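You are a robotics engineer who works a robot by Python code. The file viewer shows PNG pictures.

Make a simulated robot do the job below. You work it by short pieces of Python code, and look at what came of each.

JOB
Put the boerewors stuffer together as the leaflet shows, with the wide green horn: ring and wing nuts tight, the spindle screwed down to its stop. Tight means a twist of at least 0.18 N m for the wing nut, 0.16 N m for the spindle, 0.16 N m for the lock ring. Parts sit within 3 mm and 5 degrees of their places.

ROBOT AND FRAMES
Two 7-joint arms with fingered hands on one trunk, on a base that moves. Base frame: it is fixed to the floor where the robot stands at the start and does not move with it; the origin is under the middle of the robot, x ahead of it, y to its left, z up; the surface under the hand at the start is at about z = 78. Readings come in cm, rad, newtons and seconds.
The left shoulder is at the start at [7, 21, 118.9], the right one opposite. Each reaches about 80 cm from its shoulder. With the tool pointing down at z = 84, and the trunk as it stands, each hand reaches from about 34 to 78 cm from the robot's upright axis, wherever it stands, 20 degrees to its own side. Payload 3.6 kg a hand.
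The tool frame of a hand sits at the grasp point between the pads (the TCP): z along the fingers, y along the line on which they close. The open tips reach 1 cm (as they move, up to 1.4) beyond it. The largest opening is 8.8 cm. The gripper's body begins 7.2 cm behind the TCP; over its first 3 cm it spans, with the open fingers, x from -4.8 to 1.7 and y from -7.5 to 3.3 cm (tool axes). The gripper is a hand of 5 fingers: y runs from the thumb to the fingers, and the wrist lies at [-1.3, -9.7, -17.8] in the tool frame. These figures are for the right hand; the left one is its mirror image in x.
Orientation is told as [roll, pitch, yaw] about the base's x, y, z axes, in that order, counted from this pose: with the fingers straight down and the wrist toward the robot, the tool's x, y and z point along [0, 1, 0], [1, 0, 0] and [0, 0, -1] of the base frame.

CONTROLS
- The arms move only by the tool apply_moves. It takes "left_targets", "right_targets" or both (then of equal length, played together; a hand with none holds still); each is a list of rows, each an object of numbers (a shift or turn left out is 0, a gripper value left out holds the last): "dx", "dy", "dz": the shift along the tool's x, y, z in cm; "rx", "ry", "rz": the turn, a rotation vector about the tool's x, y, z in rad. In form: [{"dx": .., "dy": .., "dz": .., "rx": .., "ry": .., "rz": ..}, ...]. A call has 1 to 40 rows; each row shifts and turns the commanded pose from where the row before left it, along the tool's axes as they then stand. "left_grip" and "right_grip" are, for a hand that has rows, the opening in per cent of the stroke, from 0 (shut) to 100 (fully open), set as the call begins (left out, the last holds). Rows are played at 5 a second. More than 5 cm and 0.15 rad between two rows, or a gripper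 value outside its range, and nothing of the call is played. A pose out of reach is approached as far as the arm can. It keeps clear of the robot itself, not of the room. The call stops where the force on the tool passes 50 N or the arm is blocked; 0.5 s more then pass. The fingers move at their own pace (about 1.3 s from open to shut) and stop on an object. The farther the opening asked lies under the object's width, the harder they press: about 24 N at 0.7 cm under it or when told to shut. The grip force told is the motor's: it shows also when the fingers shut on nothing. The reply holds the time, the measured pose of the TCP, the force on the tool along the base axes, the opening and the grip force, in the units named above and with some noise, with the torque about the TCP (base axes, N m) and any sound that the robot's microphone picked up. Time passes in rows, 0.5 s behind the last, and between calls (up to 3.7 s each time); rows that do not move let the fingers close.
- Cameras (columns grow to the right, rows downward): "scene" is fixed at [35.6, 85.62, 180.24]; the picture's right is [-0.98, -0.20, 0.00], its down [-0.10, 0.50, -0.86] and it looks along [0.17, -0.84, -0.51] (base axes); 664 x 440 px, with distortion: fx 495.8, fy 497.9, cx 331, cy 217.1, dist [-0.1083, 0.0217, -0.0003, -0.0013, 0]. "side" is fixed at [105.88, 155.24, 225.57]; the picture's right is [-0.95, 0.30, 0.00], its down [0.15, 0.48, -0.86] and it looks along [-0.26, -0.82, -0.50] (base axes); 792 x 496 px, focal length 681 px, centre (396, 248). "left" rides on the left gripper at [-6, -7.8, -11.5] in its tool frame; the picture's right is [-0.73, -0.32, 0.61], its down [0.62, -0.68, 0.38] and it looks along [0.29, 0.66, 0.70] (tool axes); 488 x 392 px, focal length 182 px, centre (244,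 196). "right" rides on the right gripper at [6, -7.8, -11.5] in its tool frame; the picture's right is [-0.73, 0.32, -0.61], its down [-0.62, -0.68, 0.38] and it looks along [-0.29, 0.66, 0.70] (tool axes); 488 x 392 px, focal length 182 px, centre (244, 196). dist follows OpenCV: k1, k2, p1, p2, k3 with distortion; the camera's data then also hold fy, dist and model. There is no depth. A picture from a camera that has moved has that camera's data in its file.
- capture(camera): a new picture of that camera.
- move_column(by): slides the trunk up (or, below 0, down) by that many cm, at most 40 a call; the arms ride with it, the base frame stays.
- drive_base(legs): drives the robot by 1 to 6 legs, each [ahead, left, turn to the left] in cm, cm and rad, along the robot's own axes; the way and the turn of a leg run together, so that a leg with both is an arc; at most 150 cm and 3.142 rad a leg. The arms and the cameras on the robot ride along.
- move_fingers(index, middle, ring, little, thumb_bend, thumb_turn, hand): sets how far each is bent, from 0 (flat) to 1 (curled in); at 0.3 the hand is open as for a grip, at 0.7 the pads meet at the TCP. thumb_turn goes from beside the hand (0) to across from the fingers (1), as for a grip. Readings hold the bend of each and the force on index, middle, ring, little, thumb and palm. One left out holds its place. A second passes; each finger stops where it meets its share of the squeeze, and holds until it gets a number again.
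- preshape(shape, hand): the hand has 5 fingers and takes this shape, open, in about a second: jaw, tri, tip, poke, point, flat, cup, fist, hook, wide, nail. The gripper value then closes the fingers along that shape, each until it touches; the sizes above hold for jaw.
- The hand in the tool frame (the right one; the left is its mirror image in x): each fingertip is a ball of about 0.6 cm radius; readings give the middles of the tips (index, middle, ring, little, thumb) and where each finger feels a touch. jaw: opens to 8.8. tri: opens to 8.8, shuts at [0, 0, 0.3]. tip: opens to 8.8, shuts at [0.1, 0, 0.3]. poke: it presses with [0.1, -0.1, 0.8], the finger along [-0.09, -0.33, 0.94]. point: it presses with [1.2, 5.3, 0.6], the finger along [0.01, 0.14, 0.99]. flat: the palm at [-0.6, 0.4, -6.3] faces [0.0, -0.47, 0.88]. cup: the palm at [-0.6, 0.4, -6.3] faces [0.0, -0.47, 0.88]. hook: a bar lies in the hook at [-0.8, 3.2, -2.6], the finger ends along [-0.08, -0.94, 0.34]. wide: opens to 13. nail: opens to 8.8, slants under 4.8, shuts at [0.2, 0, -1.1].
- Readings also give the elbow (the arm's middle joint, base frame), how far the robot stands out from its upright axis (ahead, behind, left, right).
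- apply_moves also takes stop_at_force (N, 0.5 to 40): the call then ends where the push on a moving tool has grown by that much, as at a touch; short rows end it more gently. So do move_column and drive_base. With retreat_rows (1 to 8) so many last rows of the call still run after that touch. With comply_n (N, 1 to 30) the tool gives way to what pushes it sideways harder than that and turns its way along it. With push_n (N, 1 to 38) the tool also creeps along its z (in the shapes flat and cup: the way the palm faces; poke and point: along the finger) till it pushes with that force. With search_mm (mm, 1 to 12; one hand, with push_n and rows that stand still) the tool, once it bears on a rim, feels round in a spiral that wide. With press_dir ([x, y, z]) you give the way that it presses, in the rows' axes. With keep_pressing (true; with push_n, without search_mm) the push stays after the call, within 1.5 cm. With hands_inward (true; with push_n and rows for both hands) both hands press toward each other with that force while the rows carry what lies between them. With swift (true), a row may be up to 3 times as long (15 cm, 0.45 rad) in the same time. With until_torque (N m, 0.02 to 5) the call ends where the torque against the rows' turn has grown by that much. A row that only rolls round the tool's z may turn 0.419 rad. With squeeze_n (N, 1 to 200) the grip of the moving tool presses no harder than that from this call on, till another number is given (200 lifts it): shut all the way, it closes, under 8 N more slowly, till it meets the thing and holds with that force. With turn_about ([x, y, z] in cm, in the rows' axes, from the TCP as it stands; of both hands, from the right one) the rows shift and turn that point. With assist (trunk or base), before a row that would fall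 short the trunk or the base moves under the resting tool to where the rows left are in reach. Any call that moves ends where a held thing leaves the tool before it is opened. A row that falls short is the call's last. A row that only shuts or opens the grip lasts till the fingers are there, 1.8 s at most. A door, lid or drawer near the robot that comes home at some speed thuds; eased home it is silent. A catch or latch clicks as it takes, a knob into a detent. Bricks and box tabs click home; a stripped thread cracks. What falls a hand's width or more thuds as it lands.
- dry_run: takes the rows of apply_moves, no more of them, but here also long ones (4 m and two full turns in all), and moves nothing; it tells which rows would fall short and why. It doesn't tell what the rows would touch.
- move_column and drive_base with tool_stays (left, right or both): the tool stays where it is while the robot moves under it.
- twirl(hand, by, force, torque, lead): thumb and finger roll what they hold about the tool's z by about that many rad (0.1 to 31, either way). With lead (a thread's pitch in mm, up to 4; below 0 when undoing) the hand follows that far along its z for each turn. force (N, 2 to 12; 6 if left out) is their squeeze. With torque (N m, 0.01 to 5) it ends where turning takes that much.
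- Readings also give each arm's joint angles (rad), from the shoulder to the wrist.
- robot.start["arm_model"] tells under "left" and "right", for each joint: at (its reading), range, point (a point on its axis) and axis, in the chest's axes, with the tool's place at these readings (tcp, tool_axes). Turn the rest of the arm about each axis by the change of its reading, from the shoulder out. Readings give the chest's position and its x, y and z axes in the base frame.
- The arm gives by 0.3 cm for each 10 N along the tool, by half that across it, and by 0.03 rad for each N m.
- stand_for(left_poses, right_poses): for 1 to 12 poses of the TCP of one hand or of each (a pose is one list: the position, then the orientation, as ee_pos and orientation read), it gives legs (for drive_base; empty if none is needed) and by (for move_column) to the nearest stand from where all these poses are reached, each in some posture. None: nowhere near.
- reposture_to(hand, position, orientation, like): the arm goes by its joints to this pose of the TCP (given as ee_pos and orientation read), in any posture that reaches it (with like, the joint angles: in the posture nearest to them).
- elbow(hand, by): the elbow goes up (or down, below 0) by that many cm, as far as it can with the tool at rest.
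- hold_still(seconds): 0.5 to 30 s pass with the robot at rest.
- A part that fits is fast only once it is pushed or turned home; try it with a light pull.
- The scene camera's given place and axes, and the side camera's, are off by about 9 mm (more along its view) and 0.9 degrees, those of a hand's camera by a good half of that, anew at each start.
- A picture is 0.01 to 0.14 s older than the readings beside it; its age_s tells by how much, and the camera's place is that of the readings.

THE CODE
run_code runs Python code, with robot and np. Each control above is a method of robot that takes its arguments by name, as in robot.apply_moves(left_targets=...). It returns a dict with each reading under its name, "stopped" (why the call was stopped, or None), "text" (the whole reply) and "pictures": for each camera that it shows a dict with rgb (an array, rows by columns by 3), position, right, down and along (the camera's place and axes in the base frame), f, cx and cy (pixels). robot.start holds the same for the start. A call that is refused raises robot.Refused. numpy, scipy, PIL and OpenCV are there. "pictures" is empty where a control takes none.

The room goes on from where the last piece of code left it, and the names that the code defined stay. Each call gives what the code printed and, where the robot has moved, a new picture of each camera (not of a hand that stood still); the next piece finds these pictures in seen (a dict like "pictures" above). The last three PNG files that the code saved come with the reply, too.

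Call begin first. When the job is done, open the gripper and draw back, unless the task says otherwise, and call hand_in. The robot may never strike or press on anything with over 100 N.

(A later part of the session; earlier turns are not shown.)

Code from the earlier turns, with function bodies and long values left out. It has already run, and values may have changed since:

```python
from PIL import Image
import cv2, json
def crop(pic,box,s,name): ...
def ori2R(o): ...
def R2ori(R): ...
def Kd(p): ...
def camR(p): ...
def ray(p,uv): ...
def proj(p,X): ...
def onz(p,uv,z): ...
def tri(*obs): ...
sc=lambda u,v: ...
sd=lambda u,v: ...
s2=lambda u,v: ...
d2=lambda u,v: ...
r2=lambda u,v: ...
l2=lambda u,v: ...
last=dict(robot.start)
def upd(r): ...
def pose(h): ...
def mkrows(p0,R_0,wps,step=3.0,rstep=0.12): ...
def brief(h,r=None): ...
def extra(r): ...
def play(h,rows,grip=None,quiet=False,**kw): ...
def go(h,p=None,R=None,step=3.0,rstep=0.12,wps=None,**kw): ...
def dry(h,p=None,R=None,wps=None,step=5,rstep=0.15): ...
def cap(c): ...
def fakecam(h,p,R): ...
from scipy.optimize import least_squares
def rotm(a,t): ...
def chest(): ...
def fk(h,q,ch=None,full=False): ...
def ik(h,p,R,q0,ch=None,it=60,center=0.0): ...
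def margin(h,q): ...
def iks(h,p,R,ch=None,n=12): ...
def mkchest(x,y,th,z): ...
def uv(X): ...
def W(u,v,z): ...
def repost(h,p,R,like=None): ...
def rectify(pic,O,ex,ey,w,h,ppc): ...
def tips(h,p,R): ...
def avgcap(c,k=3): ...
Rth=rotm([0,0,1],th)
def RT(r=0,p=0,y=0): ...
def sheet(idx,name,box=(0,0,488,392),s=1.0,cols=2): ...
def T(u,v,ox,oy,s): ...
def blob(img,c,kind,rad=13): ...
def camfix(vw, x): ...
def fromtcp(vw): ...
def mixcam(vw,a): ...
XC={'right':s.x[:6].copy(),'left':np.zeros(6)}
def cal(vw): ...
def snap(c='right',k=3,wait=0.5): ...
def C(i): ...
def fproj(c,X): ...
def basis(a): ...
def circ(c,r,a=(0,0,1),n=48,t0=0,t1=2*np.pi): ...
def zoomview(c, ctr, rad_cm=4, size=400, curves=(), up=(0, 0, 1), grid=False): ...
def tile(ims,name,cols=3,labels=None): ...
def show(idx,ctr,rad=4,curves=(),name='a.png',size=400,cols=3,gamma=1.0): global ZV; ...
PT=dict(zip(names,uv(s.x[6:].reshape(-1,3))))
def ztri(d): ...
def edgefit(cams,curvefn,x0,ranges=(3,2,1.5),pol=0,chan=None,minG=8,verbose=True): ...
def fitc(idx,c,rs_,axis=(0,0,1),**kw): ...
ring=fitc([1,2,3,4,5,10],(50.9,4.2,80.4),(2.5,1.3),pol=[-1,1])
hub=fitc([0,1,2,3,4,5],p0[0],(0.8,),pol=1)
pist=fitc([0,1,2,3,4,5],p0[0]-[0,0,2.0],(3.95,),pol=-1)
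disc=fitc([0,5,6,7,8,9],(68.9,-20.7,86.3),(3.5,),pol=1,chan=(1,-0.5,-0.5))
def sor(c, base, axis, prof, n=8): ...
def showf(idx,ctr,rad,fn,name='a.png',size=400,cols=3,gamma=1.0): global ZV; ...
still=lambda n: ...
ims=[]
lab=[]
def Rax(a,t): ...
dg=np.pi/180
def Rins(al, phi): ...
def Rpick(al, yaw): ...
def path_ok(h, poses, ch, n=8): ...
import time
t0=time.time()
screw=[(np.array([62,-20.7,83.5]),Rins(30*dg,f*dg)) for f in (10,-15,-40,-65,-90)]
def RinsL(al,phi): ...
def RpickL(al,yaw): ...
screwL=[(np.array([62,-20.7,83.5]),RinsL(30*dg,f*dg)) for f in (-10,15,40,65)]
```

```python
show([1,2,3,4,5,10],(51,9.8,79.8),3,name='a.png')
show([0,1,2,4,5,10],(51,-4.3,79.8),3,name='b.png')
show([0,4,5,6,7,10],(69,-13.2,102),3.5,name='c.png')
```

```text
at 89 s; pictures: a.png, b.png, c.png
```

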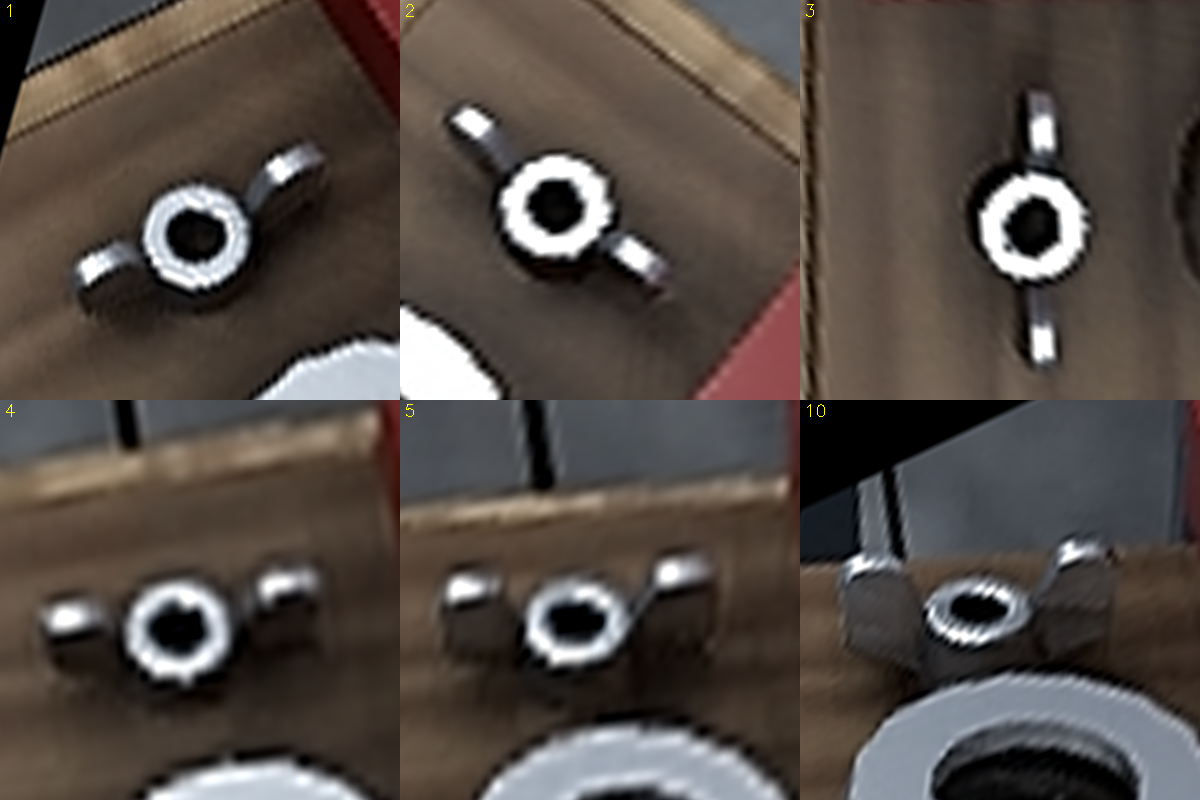

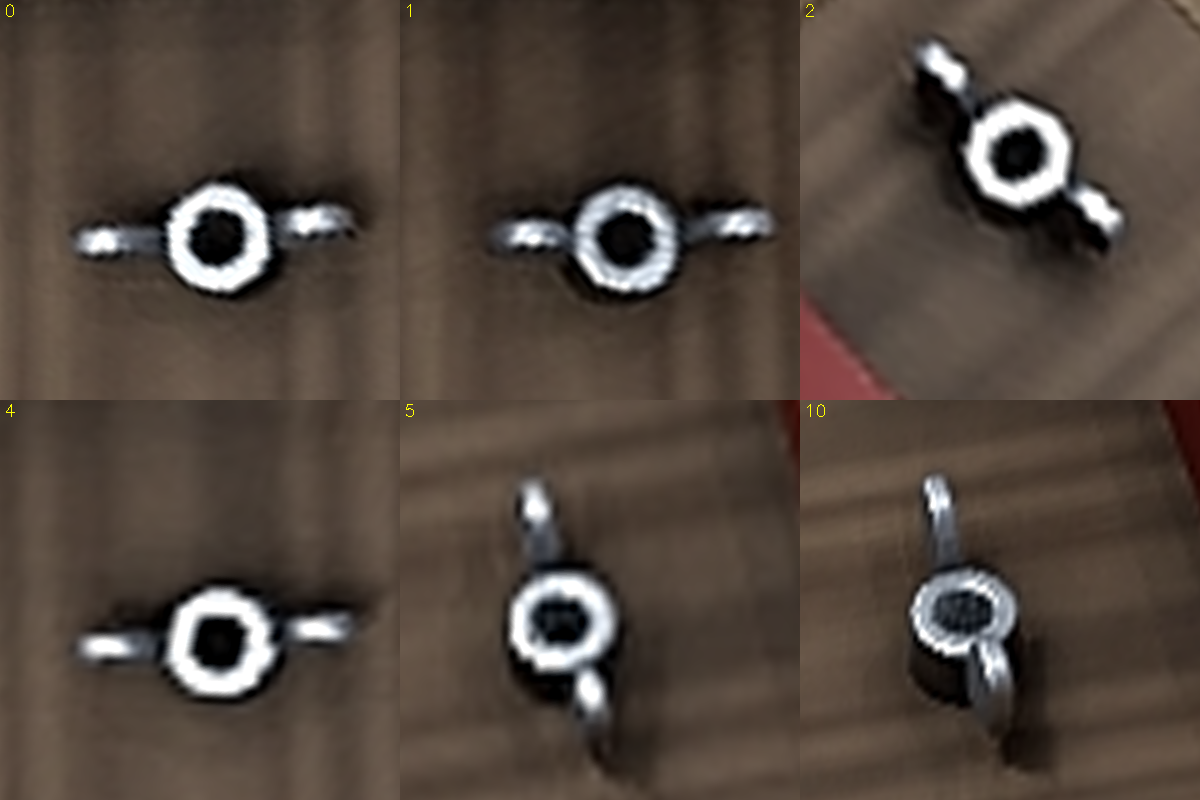

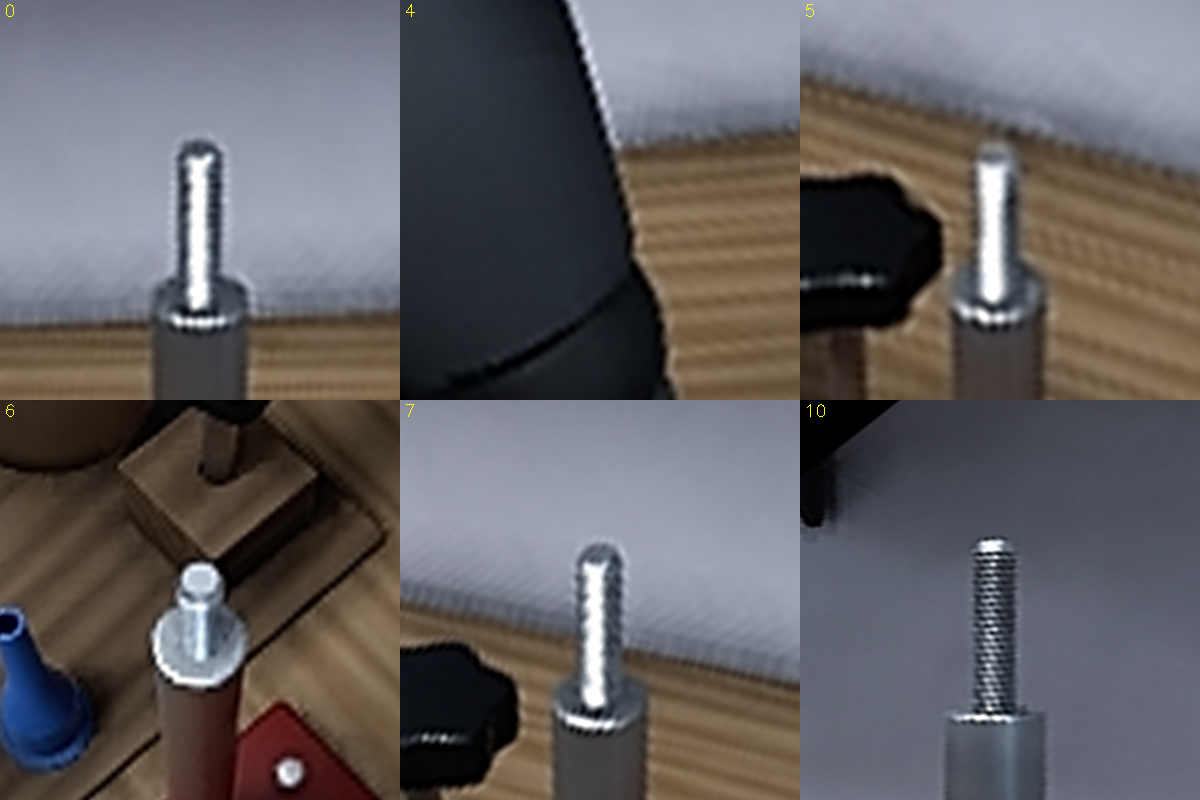

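```python
print('stud top',ztri({0:(200,146),2:(996,150),3:(201,578),4:(599,549),5:(993,539)}))
print('shoulder',ztri({0:(200,298),2:(998,297),3:(200,644),4:(600,700),5:(995,717)}))
nutA=fitc([1,2,3,4,5,10],(50.7,9.4,80.0),(0.82,0.42),pol=[-1,1])
nutB=fitc([0,1,2,4,5,10],(50.5,-4.6,80.0),(0.82,0.42),pol=[-1,1])
show([1,2,3,4,5,10],(51,9.8,79.8),3,name='a.png')
wa=ztri({0:(97,266),1:(474,122),2:(1042,130),3:(66,614),4:(472,585),5:(868,566)});wb=ztri({0:(292,165),1:(634,256),2:(1043,345),3:(286,581),4:(680,568),5:(1085,548)});print(wa,wb)
show([0,1,2,4,5,10],(51,-4.3,79.8),3,name='b.png')
wa=ztri({0:(100,240),1:(528,234),2:(942,70),3:(104,647),4:(534,500),5:(936,492)});wb=ztri({0:(315,221),1:(742,222),2:(1098,211),3:(325,629),4:(590,693),5:(994,660)});print(wa,wb)
def ortho(c,u0,u1,v0,v1,z,ppc=20): return rectify(c,np.array([u1,v1,z]),np.array([0,-1.,0]),np.array([-1.,0,0]),v1-v0,u1-u0,ppc)
def planez(idx,box,zs):
    out=[]
    for z in zs:
        ims=[cv2.GaussianBlur(ortho(C(i),*box,z,12).astype('f4').mean(2),(0,0),1) for i in idx]
        ims=[(a-cv2.GaussianBlur(a,(0,0),6)) for a in ims]; ims=[a/a.std() for a in ims]
        out.append(np.mean([np.mean(ims[a]*ims[b]) for a in range(len(ims)) for b in range(a)]))
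    return zs[int(np.argmax(out))],np.max(out)
print('table',planez([0,4,5,6,7,8,9,10],(48,57,-24,-11),np.arange(77,79.5,0.05)))
print('board',planez([0,1,2,4,5,10],(48.5,53,-2,1),np.arange(77.5,80,0.05)))
Image.fromarray(np.hstack([ortho(C(5),42,84,-42,16,78.2,14),ortho(C(7),42,84,-42,-10,78.2,14)])).save('c.png')
```

```text
stud top (array([ 68.961, -13.173, 103.057]), [0.02, 0.03, 0.07, 0.03, 0.08])
shoulder (array([ 68.922, -13.209,  99.956]), [0.08, 0.07, 0.05, 0.02, 0.07])
  fit [50.598  9.292 79.983  0.771  0.425] n 576 mad px 0.24
  fit [50.369 -4.627 80.071  0.767  0.432] n 573 mad px 0.24
(array([49.535,  9.413, 80.665]), [0.48, 0.57, 2.59, 0.59, 0.47, 0.52]) (array([51.619,  8.999, 81.704]), [0.41, 0.6, 2.47, 0.48, 0.5, 0.65])
(array([50.225, -3.927, 82.671]), [0.42, 1.08, 1.84, 0.59, 0.11, 0.45]) (array([50.533, -5.47 , 79.537]), [0.54, 1.06, 2.29, 0.68, 0.18, 0.29])
table (np.float64(77.94999999999995), np.float32(0.8037351))
board (np.float64(78.94999999999992), np.float32(0.5204511))
at 89 s; pictures: a.png, b.png, c.png
```

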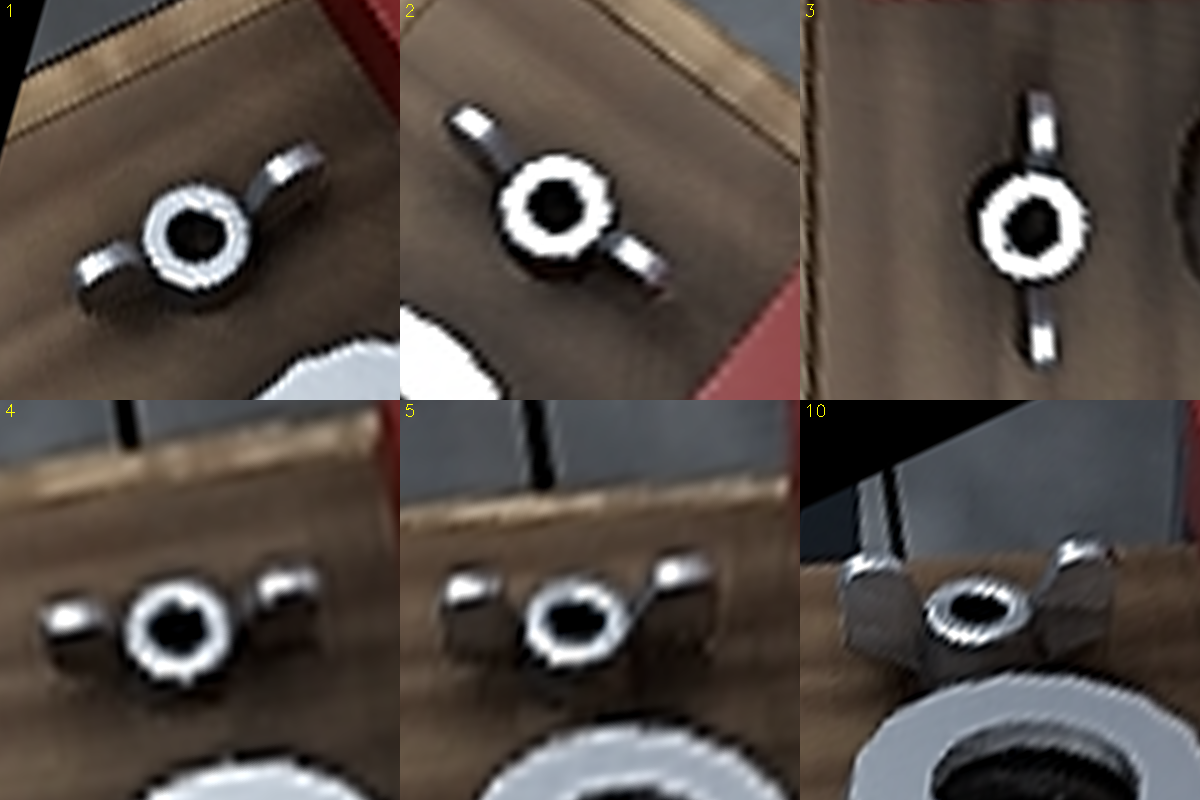

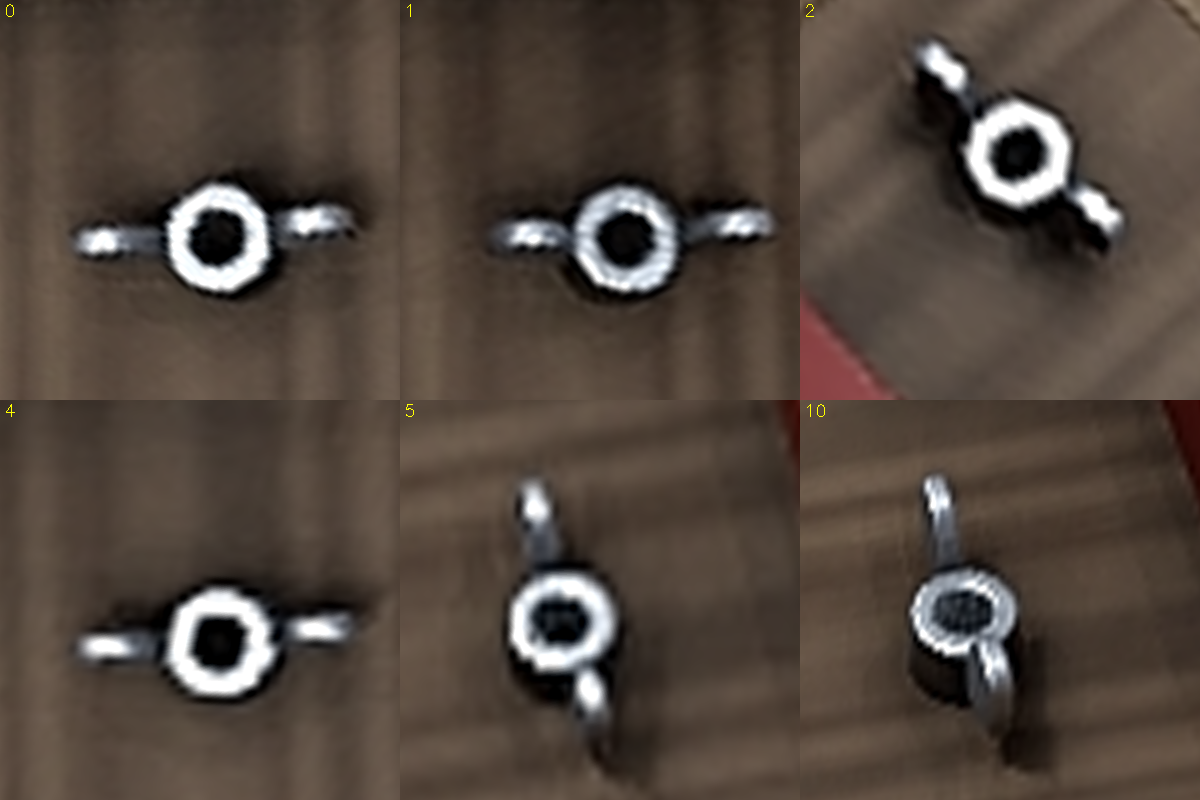

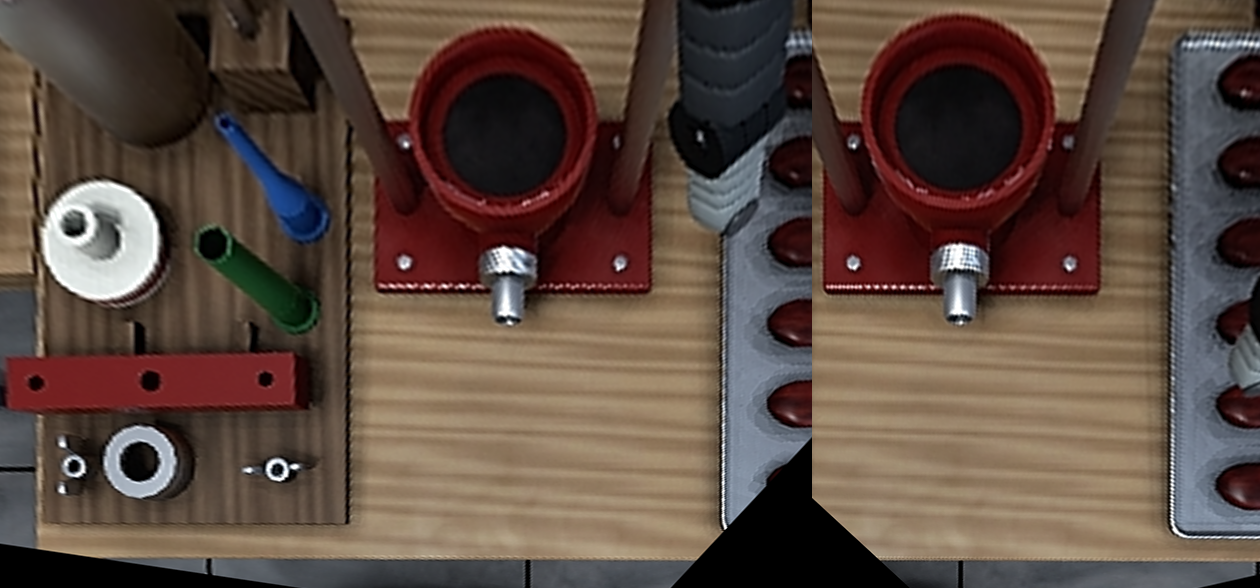

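```python
def G(h,p=None,R=None,wps=None,**kw):
    # goto in the table frame
    if wps is None: wps=[(p,R)]
    p0,R_0=pose(h); w=[]
    for a,b in wps:
        p0=p0 if a is None else Rth@np.array(a,float); w.append((p0,None if b is None else Rth@b))
    return go(h,wps=w,**kw)
def DRY(h,wps):
    p0,R_0=pose(h); w=[]
    for a,b in wps:
        p0=p0 if a is None else Rth@np.array(a,float); w.append((p0,None if b is None else Rth@b))
    rows=mkrows(*pose(h),w,5,0.15)
    if len(rows)>40: rows=mkrows(*pose(h),w,12,0.35)
    r=robot.dry_run(**{h+'_targets':rows}); print(len(rows),'rows:',[l for l in r['text'].split('\n') if 'fingertips' not in l]); return r
def tp(h): p,R=pose(h); return Rth.T@p,Rth.T@R
def O(r=0,p=0,y=0): return ori2R([r,p,y])
def brief(h,r=None):
    r=r or last; p,R=tp(h)
    print(h,'t',r.get('clock'),'uvz',p.round(2),'ori',R2ori(R).round(3),'F',(Rth.T@last[h+'_force']).round(1),'T',(Rth.T@last[h+'_wrist_torque']).round(2),'w',last[h+'_grip_width'],'gf',last[h+'_grasp_force'],'ff',last[h+'_finger forces'],'q',np.round(last[h+'_joint angles'],1),'STOP' if r.get('stopped') else '',r.get('stopped') or '')
G('left',wps=[((46,38,90),O(0,0.3,0)),((54,30,104),O(0,0,0))])
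G('right',wps=[((50,-30,98),O(0,0.1,0)),((44,-30,92),O(0,0.3,0))])
r=upd(robot.drive_base(legs=[[-7,0,0]])); print(r['stopped'],uv(r['chest position']))
r=upd(robot.drive_base(legs=[[0,-53,0]])); print(r['stopped'],uv(r['chest position']),r['robot x, y, heading'])
brief('left');brief('right')
```

```text
left t 94.4 uvz [ 54.1   29.97 104.22] ori [0.003 0.    0.001] F [0.5 0.6 0.9] T [ 0.01  0.02 -0.01] w 8.79 gf 0.0 ff [0.0, 0.0, 0.1, 0.1, 0.0, 0.0] q [ 1.6  1.4 -1.6  2.3  1.1 -1.2  1. ]  
   > left joints allow a turn about the tool's z of: [2.094, -0.349]
right t 96.3 uvz [ 43.88 -30.01  92.02] ori [ 0.005  0.3   -0.002] F [0.1 0.1 0.4] T [ 0.02 -0.01 -0.01] w 7.96 gf 0.0 ff [0.0, 0.0, 0.1, 0.0, 0.0, 0.0] q [ 1.7  1.5 -2.   2.3  1.  -1.1  0.9]  
   > right joints allow a turn about the tool's z of: [0.698, -2.094]
None [  1.237   1.539 121.37 ]
None [  1.223 -51.233 121.23 ] [-10.88, -50.01, -0.232]
left t 101.7 uvz [ 47.23 -22.93 103.96] ori [ 0.002 -0.001 -0.003] F [ 0.1 -0.2 -0.4] T [ 0.    0.03 -0.02] w 8.79 gf 0.1 ff [0.0, 0.1, 0.0, 0.0, 0.0, 0.0] q [ 1.6  1.4 -1.6  2.3  1.1 -1.2  1. ]  
right t 101.7 uvz [ 36.82 -82.89  92.05] ori [ 0.001  0.303 -0.009] F [-0.4  0.2  0.9] T [-0.01 -0.   -0.02] w 7.96 gf 0.0 ff [0.0, 0.0, 0.0, 0.0, 0.0, 0.0] q [ 1.7  1.5 -2.   2.3  1.  -1.1  0.9]
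at 102 s; pictures: scene, right, left, side
```

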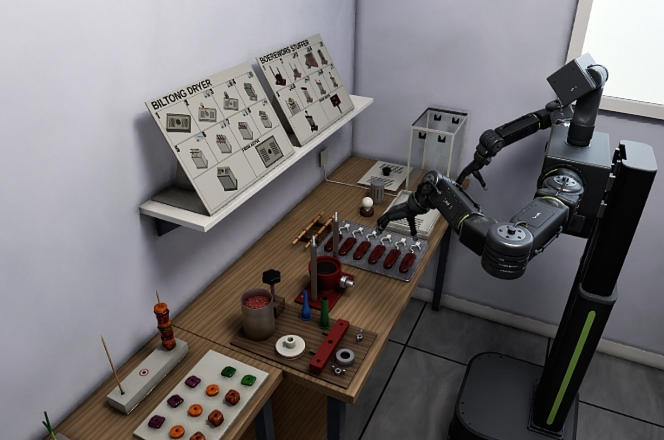

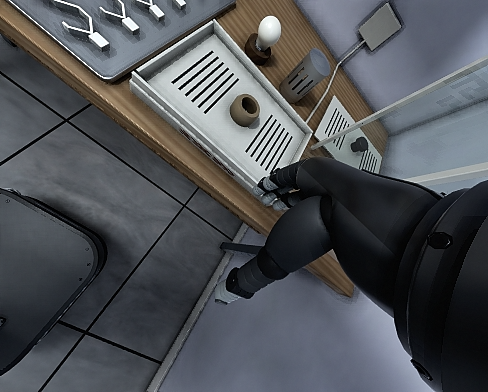

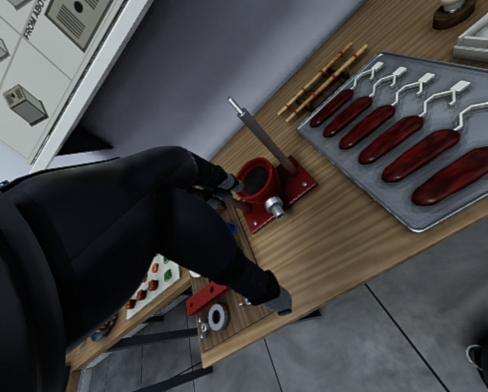

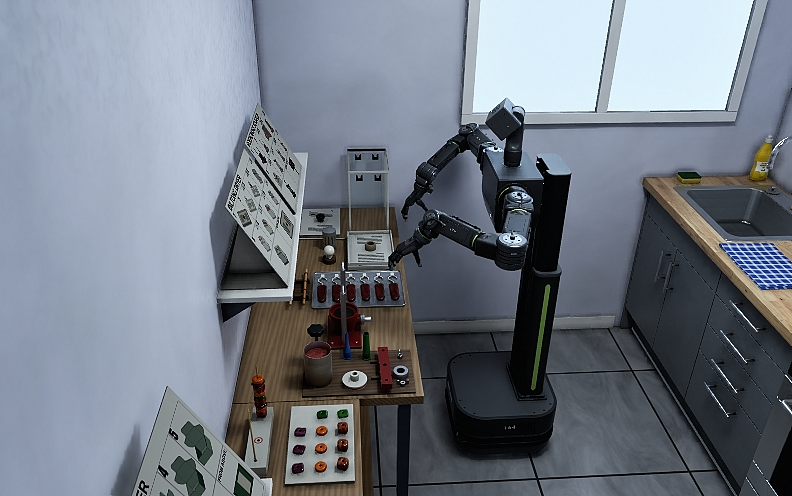

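```python
G('right',(36,-76,97),O(0,0.3,0))
G('left',(50,-18,110),O(0,0,0))
r=upd(robot.move_column(by=-7)); print(r['stopped'],uv(r['chest position']))
Lv=[]
plan=[((54,-12,102),(0,0,0)),((57,-4,102),(0,0,0.3)),((56,8,98),(0,0,0.5)),((54,4,96),(0,0,1.2)),((60,0,102),(0,0.2,0.8)),((56,-12,98),(0,0,-0.5)),((55,-16,89),(0,0,0)),((52,-18,89),(0,-0.3,-0.6))]
for p,o in plan:
    r=G('left',p,O(*o)); Lv.append(snap('left'))
print(Lv)
sheet(Lv,'a.png',(150,0,488,392),1.1,4)
```

```text
right t 105.0 uvz [ 35.97 -75.91  96.99] ori [ 0.002  0.303 -0.002] F [ 0.   0.4 -1. ] T [-0.03 -0.02  0.01] w 7.96 gf 0.0 ff [0.0, 0.1, 0.0, 0.0, 0.0, 0.1] q [ 1.7  1.4 -1.9  2.5  1.1 -1.3  1.2]  
   > right joints allow a turn about the tool's z of: [1.222, -2.443]
left t 106.3 uvz [ 50.   -18.02 110.  ] ori [ 0.002 -0.001 -0.005] F [-0.1 -0.6  0.3] T [-0.02  0.03  0.03] w 8.79 gf 0.1 ff [0.0, 0.0, 0.0, 0.0, 0.1, 0.1] q [ 1.7  1.4 -1.5  2.1  1.3 -1.2  0.7]  
   > left joints allow a turn about the tool's z of: [1.396, -0.349]
None [  1.214 -51.368 114.21 ]
left t 109.0 uvz [ 54.15 -11.84 101.81] ori [-0.008  0.     0.003] F [0.4 0.7 0.7] T [-0.02  0.01 -0.02] w 8.79 gf 0.0 ff [0.0, 0.1, 0.0, 0.1, 0.0, 0.0] q [ 1.7  1.4 -1.5  1.8  1.3 -1.1  0.5]  
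   > left joints allow a turn about the tool's z of: [1.222, -0.524]
left t 111.6 uvz [ 56.94  -4.1  101.95] ori [0.002 0.007 0.296] F [ 0.3 -0.  -1.2] T [-0.01  0.05 -0.01] w 8.79 gf 0.1 ff [0.0, 0.1, 0.0, 0.0, 0.0, 0.0] q [ 1.7  1.3 -1.5  1.6  1.2 -1.2  0.6]  
   > left joints allow a turn about the tool's z of: [1.222, -1.047]
left t 114.6 uvz [56.01  8.02 97.95] ori [-0.008  0.002  0.502] F [-0.3 -0.9 -0.4] T [ 0.02 -0.03 -0.02] w 8.79 gf 0.1 ff [0.1, 0.0, 0.0, 0.0, 0.1, 0.0] q [ 1.5  1.3 -1.5  1.2  1.3 -1.   0.5]  
   > left joints allow a turn about the tool's z of: [1.047, -1.222]
left t 117.8 uvz [53.87  3.97 96.04] ori [-0.002 -0.002  1.199] F [-0.1  0.4  1.5] T [-0.03  0.02  0.01] w 8.79 gf 0.0 ff [0.0, 0.1, 0.0, 0.1, 0.1, 0.1] q [ 1.6  1.3 -1.7  1.5  0.9 -1.4  1.5]  
   > left joints allow a turn about the tool's z of: [2.094, 0.0]
left t 120.7 uvz [ 59.96  -0.03 102.15] ori [0.004 0.205 0.803] F [ 0.1 -0.6 -0.5] T [ 0.01  0.   -0.01] w 8.79 gf 0.1 ff [0.0, 0.1, 0.0, 0.1, 0.1, 0.0] q [ 1.9  1.  -1.8  1.1  1.4 -1.3  0.9]  
   > left joints allow a turn about the tool's z of: [1.222, -0.524]
left t 124.8 uvz [ 56.04 -11.85  97.97] ori [ 0.002 -0.004 -0.505] F [ 0.2 -0.7 -0.6] T [0.01 0.02 0.02] w 8.79 gf 0.1 ff [0.0, 0.0, 0.0, 0.0, 0.1, 0.1] q [ 1.7  1.3 -1.7  1.6  1.8 -0.9 -0.3]  
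   > left joints allow a turn about the tool's z of: [0.873, -1.92]
left t 127.8 uvz [ 54.97 -16.13  89.08] ori [-0.002 -0.004  0.003] F [-0.9  0.3 -0.2] T [ 0.01  0.04 -0.01] w 8.79 gf 0.2 ff [0.0, 0.0, 0.0, 0.0, 0.1, 0.0] q [ 1.6  1.3 -1.8  1.8  1.  -0.8  0.8]  
   > left joints allow a turn about the tool's z of: [1.745, -1.745]
left t 131.0 uvz [ 52.01 -18.05  88.92] ori [-0.001 -0.294 -0.597] F [-0.9  0.4 -0.4] T [0.01 0.02 0.  ] w 8.79 gf 0.1 ff [0.1, 0.1, 0.0, 0.0, 0.0, 0.0] q [ 1.4  1.4 -1.8  1.8  1.9 -0.3 -0.5]  
   > left joints allow a turn about the tool's z of: [0.0, 0.0]
[11, 12, 13, 14, 15, 16, 17, 18]
at 132 s; pictures: scene, right, left, side, a.png
```

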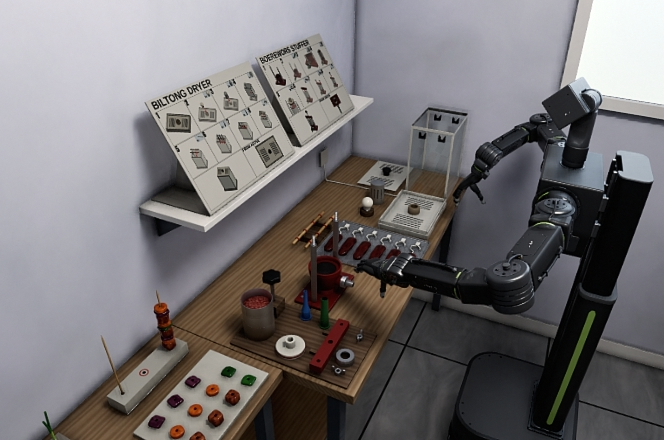

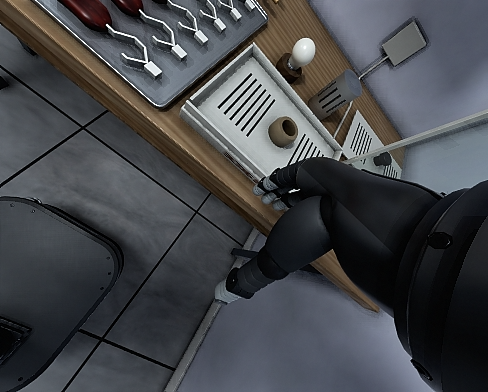

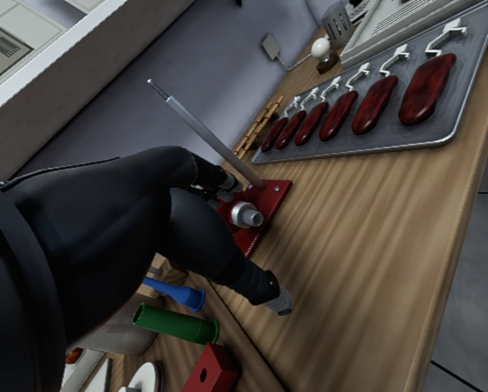

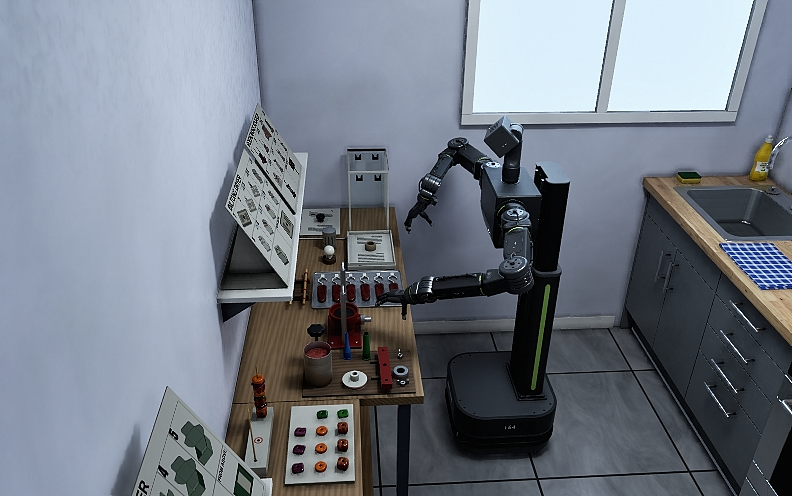

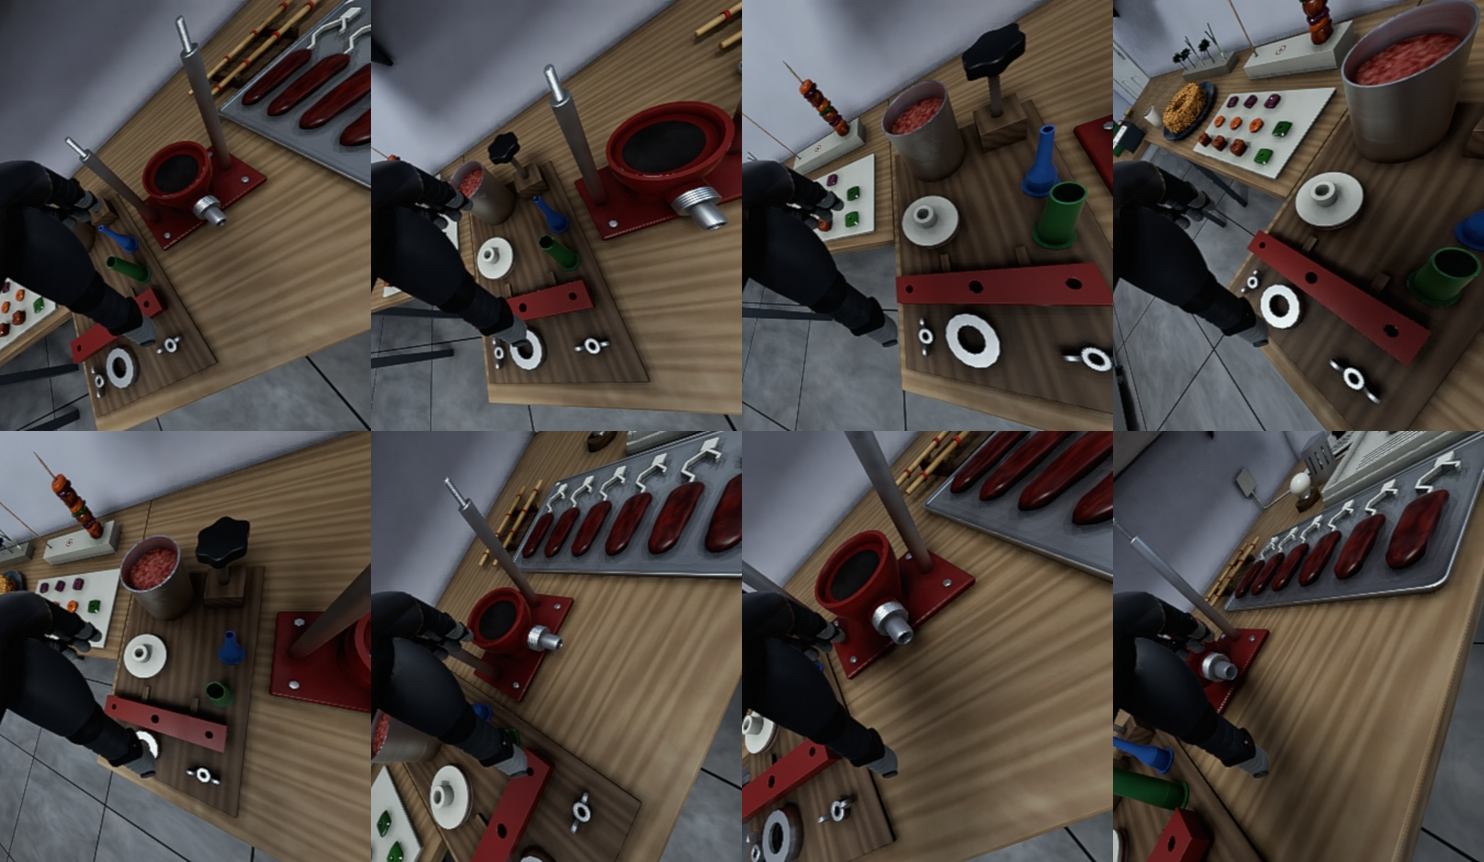

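```python
PT.update(ring=ring[:3],nutA=nutA[:3],nutB=nutB[:3],hub=hub[:3])
rawL={11:(0,0,dict(FL=(166,236),FR=(250,181),h3=(146,304),h1=(81,349),nutB=(171,345),ring=(121,367),nutA=(99,381))),
12:(371,0,dict(FL=(610,224),h3=(573,296),h2=(525,304),nutB=(592,346),hub=(491,255),nutA=(499,353))),
13:(742,0,dict(h1=(909,289),h2=(976,287),h3=(1074,283),ring=(972,340),nutA=(926,337),nutB=(1096,360),hub=(922,213))),
14:(1113,0,dict(h1=(1262,245),h2=(1311,277),h3=(1391,330),ring=(1279,306),nutB=(1354,379),hub=(1323,189))),
15:(0,431,dict(h1=(117,711),h2=(155,718),h3=(208,730),nutB=(204,775),FL=(294,685),BL=(299,622),hub=(141,652))),
16:(371,431,dict(FL=(516,685),FR=(557,606),h2=(501,831),nutB=(582,812),hub=(441,797))),
17:(742,431,dict(FL=(852,659),FR=(947,583),nutB=(838,811),ring=(776,836))),
18:(1113,431,dict(FR=(1251,638)))}
oL=[(i,k,T(u,v,ox,oy,1.099)+[150,0]) for i,(ox,oy,d) in rawL.items() for k,(u,v) in d.items()]
PIV=np.array([60,-10,82.])
def shiftw(X,w): return (np.array(X)-PIV)@Rax((0,0,1),w[3]).T+PIV+w[:3]
def resL(x):
    XC['left']=x[:6]; cs={i:C(i) for i in rawL}
    return np.concatenate([fproj(cs[i],shiftw(PT[k],x[6:]))[0]-b for i,k,b in oL])
s=least_squares(resL,np.zeros(10),loss='soft_l1',f_scale=0.5); print(s.x,s.fun.std()); xL=s.x
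FEAT={'ringo':(ring[:3],ring[3],-1),'ringi':(ring[:3],ring[4],1),'pist':(pist[:3],pist[3],-1),'hub':(hub[:3],hub[3],1),'nutA':(nutA[:3],nutA[3],-1),'nutB':(nutB[:3],nutB[3],-1),'nutBi':(nutB[:3],nutB[4],1),
      'h1':(PT['h1'],0.5,2),'h2':(PT['h2'],0.65,2),'h3':(PT['h3'],0.5,2),'disc':(disc[:3],disc[3],2),'FL':(PT['FL'],0.42,3),'FR':(PT['FR'],0.42,3),'BL':(PT['BL'],0.42,3)}
def edges(c,cv,rg,pol,minG=6):
    img=c['rgb'].astype('f4'); img=img@np.array({2:(1,-.5,-.5),3:(0,-1,0),-1:(-1/3,)*3,1:(1/3,)*3,4:(.5,-1,.5),5:(-1,.5,.5)}[pol],'f4')
    p=fproj(c,cv); t=np.gradient(p,axis=0); t/=np.linalg.norm(t,axis=1)[:,None]+1e-9; nn=np.c_[t[:,1],-t[:,0]]; nn*=np.sign(((p-p.mean(0))*nn).sum())
    ss=np.arange(-rg-1,rg+1.01,0.25); Gd=p[:,None,:]+ss[None,:,None]*nn[:,None,:]
    prof=sum(cv2.remap(img,(Gd+tt*t[:,None,:])[...,0].astype('f4'),(Gd+tt*t[:,None,:])[...,1].astype('f4'),cv2.INTER_LINEAR) for tt in (-.7,0,.7))/3
    g=prof[:,6:]-prof[:,:-6]; sm=ss[3:-3]; j=g.argmax(1)
    ok=(g.max(1)>minG)&(j>0)&(j<len(sm)-1)&(p[:,0]>3)&(p[:,0]<484)&(p[:,1]>3)&(p[:,1]<388)
    return ok,p+sm[j][:,None]*nn,nn
vis={11:'FL FR h3 h1 nutB nutBi ringo ringi disc',12:'FL h3 h2 nutB nutBi hub pist disc',13:'h1 h2 h3 ringo ringi nutA nutB nutBi hub pist',14:'h1 h2 h3 ringo ringi nutB nutBi hub pist',15:'h1 h2 h3 nutB nutBi FL BL hub pist',16:'FL FR h2 nutB nutBi hub pist disc',17:'FL FR nutB disc ringi',18:'FR'}
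def fcurve(k,w): c_,r_,pl=FEAT[k]; return circ(shiftw(c_,w),r_,n=int(12+8*r_))
for rg in (2,1.5):
    XC['left']=xL[:6]
    dat=[(i,k)+edges(C(i),fcurve(k,xL[6:]),rg,FEAT[k][2]) for i in vis for k in vis[i].split()]
    def rs(x):
        XC['left']=x[:6]; cs={i:C(i) for i in vis}
        return np.concatenate([((fproj(cs[i],fcurve(k,x[6:]))-e)*nn).sum(1)[ok] for i,k,ok,e,nn in dat])
    s=least_squares(rs,xL,loss='cauchy',f_scale=0.5); xL=s.x; print(xL,np.median(np.abs(s.fun)),len(s.fun))
XC['left']=xL[:6].copy(); WOFF=xL[6:].copy()
sp=shiftw([59.35,-20.66,83.5],WOFF); print(sp)
def spoutc(c): return [circ(sp,0.75,(1,0,0)),circ(sp+[2.37,0,0],1.75,(1,0,0)),circ(sp+[3.7,0,0],1.75,(1,0,0))]+sor(c,sp,(1,0,0),[(0.2,1.0),(2.37,1.0)])
showf([11,12,16,17,18],sp+[2,0,0],3.5,spoutc,name='a.png')
hb=shiftw([61.7,-5.41,78.85],WOFF)
def hornc(c,hb,a=(0,0,1)): a=np.array(a,float); return [circ(hb+10*a,0.95,a),circ(hb+0.25*a,1.65,a),circ(hb+2.6*a,1.25,a)]+sor(c,hb,a,[(0.25,1.25),(2.6,1.25),(10,0.95)])
showf([11,12,13,14,15,18],hb+[0,0,5],6,lambda c:hornc(c,hb),name='b.png',gamma=0.7)
```

```text
[-0.124  0.285  0.899  0.01  -0.012  0.006 -0.12   0.098  0.061  0.   ] 1.2468632284949444
[-0.285  0.4    1.019  0.01  -0.002  0.003 -0.161  0.014  0.023 -0.002] 0.32800974767771884 1235
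[-0.338  0.369  0.998  0.01  -0.001  0.004 -0.166  0.013  0.071 -0.003] 0.26460290556657795 1233
[ 59.156 -20.646  83.571]
at 132 s; pictures: a.png, b.png
```

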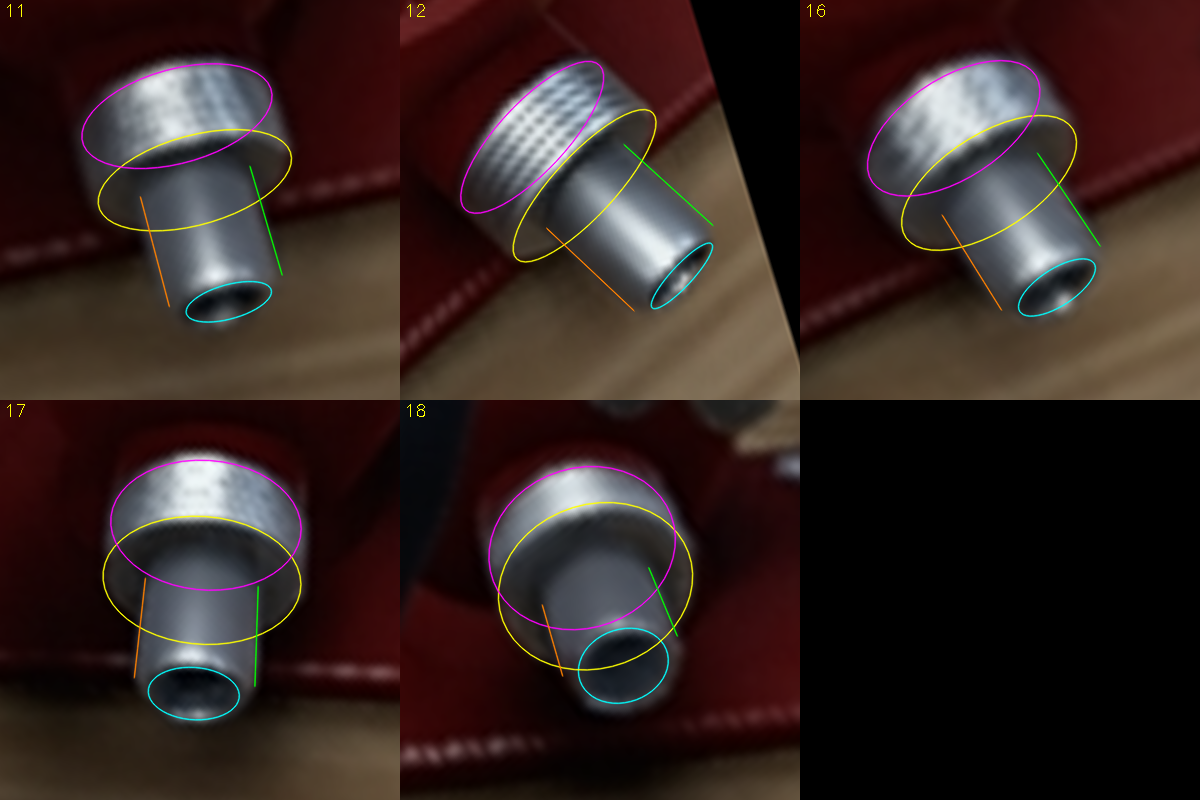

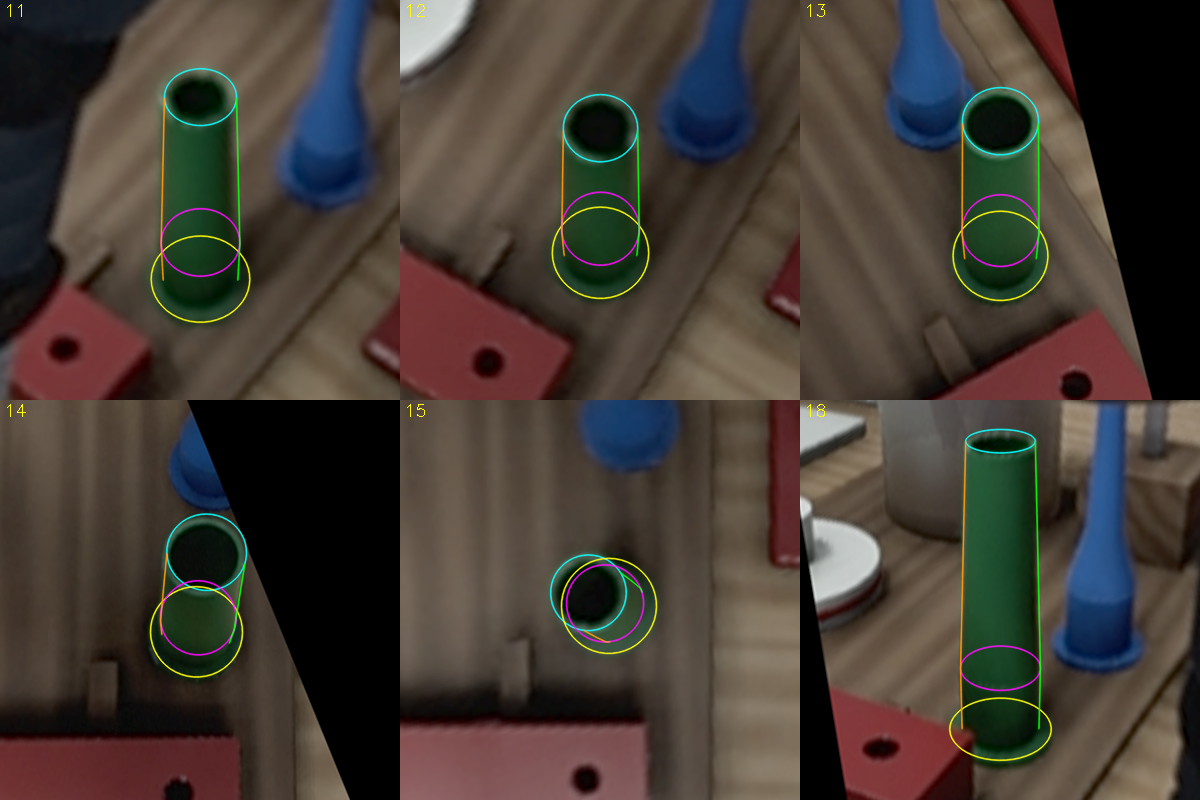

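```python
G('left',(52,-15,100),O(0,0,0))
upd(robot.preshape(shape='tri',hand='left'))
RH=RpickL(15*dg,40*dg)
gp=hb+[0,0,7.9]     # horn axis point at fingertip level
TH=gp-RH@np.array([0.05,0.05,0.3])
G('left',TH+[0,0,8],RH,grip=48)
print(last['left_fingertips'])
RI=RinsL(15*dg,35*dg)
DRY('left',[(TH,RH),(TH+[0,0,10],RH),((50,-18,96),RinsL(50*dg,45*dg)),((47,-20.65,83.6),RI),((54,-20.65,83.6),RI)])
i=snap('left')
def tipc(h='left'):
    p,R=tp(h); return [(p+R@np.array(t))[None] for t in last[h+'_fingertips']]
showf([i],tp('left')[0]-[0,0,3],9,lambda c:hornc(c,hb)+tipc(),name='a.png',size=800,gamma=0.7)
```

```text
left t 136.2 uvz [ 51.82 -14.92  99.98] ori [ 0.005 -0.003  0.002] F [ 0.   0.  -0.2] T [-0.02 -0.   -0.02] w 8.79 gf 0.1 ff [0.0, 0.0, 0.0, 0.0, 0.1, 0.0] q [ 1.8  1.4 -1.7  2.   1.2 -1.1  0.7]  
   > left joints allow a turn about the tool's z of: [1.396, -1.047]
left t 139.5 uvz [61.64 -5.53 95.18] ori [-0.263  0.005  0.697] F [-0.7 -0.2 -0.2] T [ 0.01 -0.03  0.02] w 4.13 gf 0.1 ff [0.0, 0.0, 0.0, 0.1, 0.0, 0.0] q [ 1.6  1.2 -1.7  1.5  1.1 -1.   1.2]  
   > left joints allow a turn about the tool's z of: [1.571, -1.222]
[[-0.74, 2.71, 0.26], [0.71, 2.73, 0.34], [2.09, -0.61, -4.66], [3.14, -0.72, -5.22], [0.04, -2.75, 0.21]]
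30 rows: ['every row is in reach']
at 141 s; pictures: scene, left, side, a.png
```

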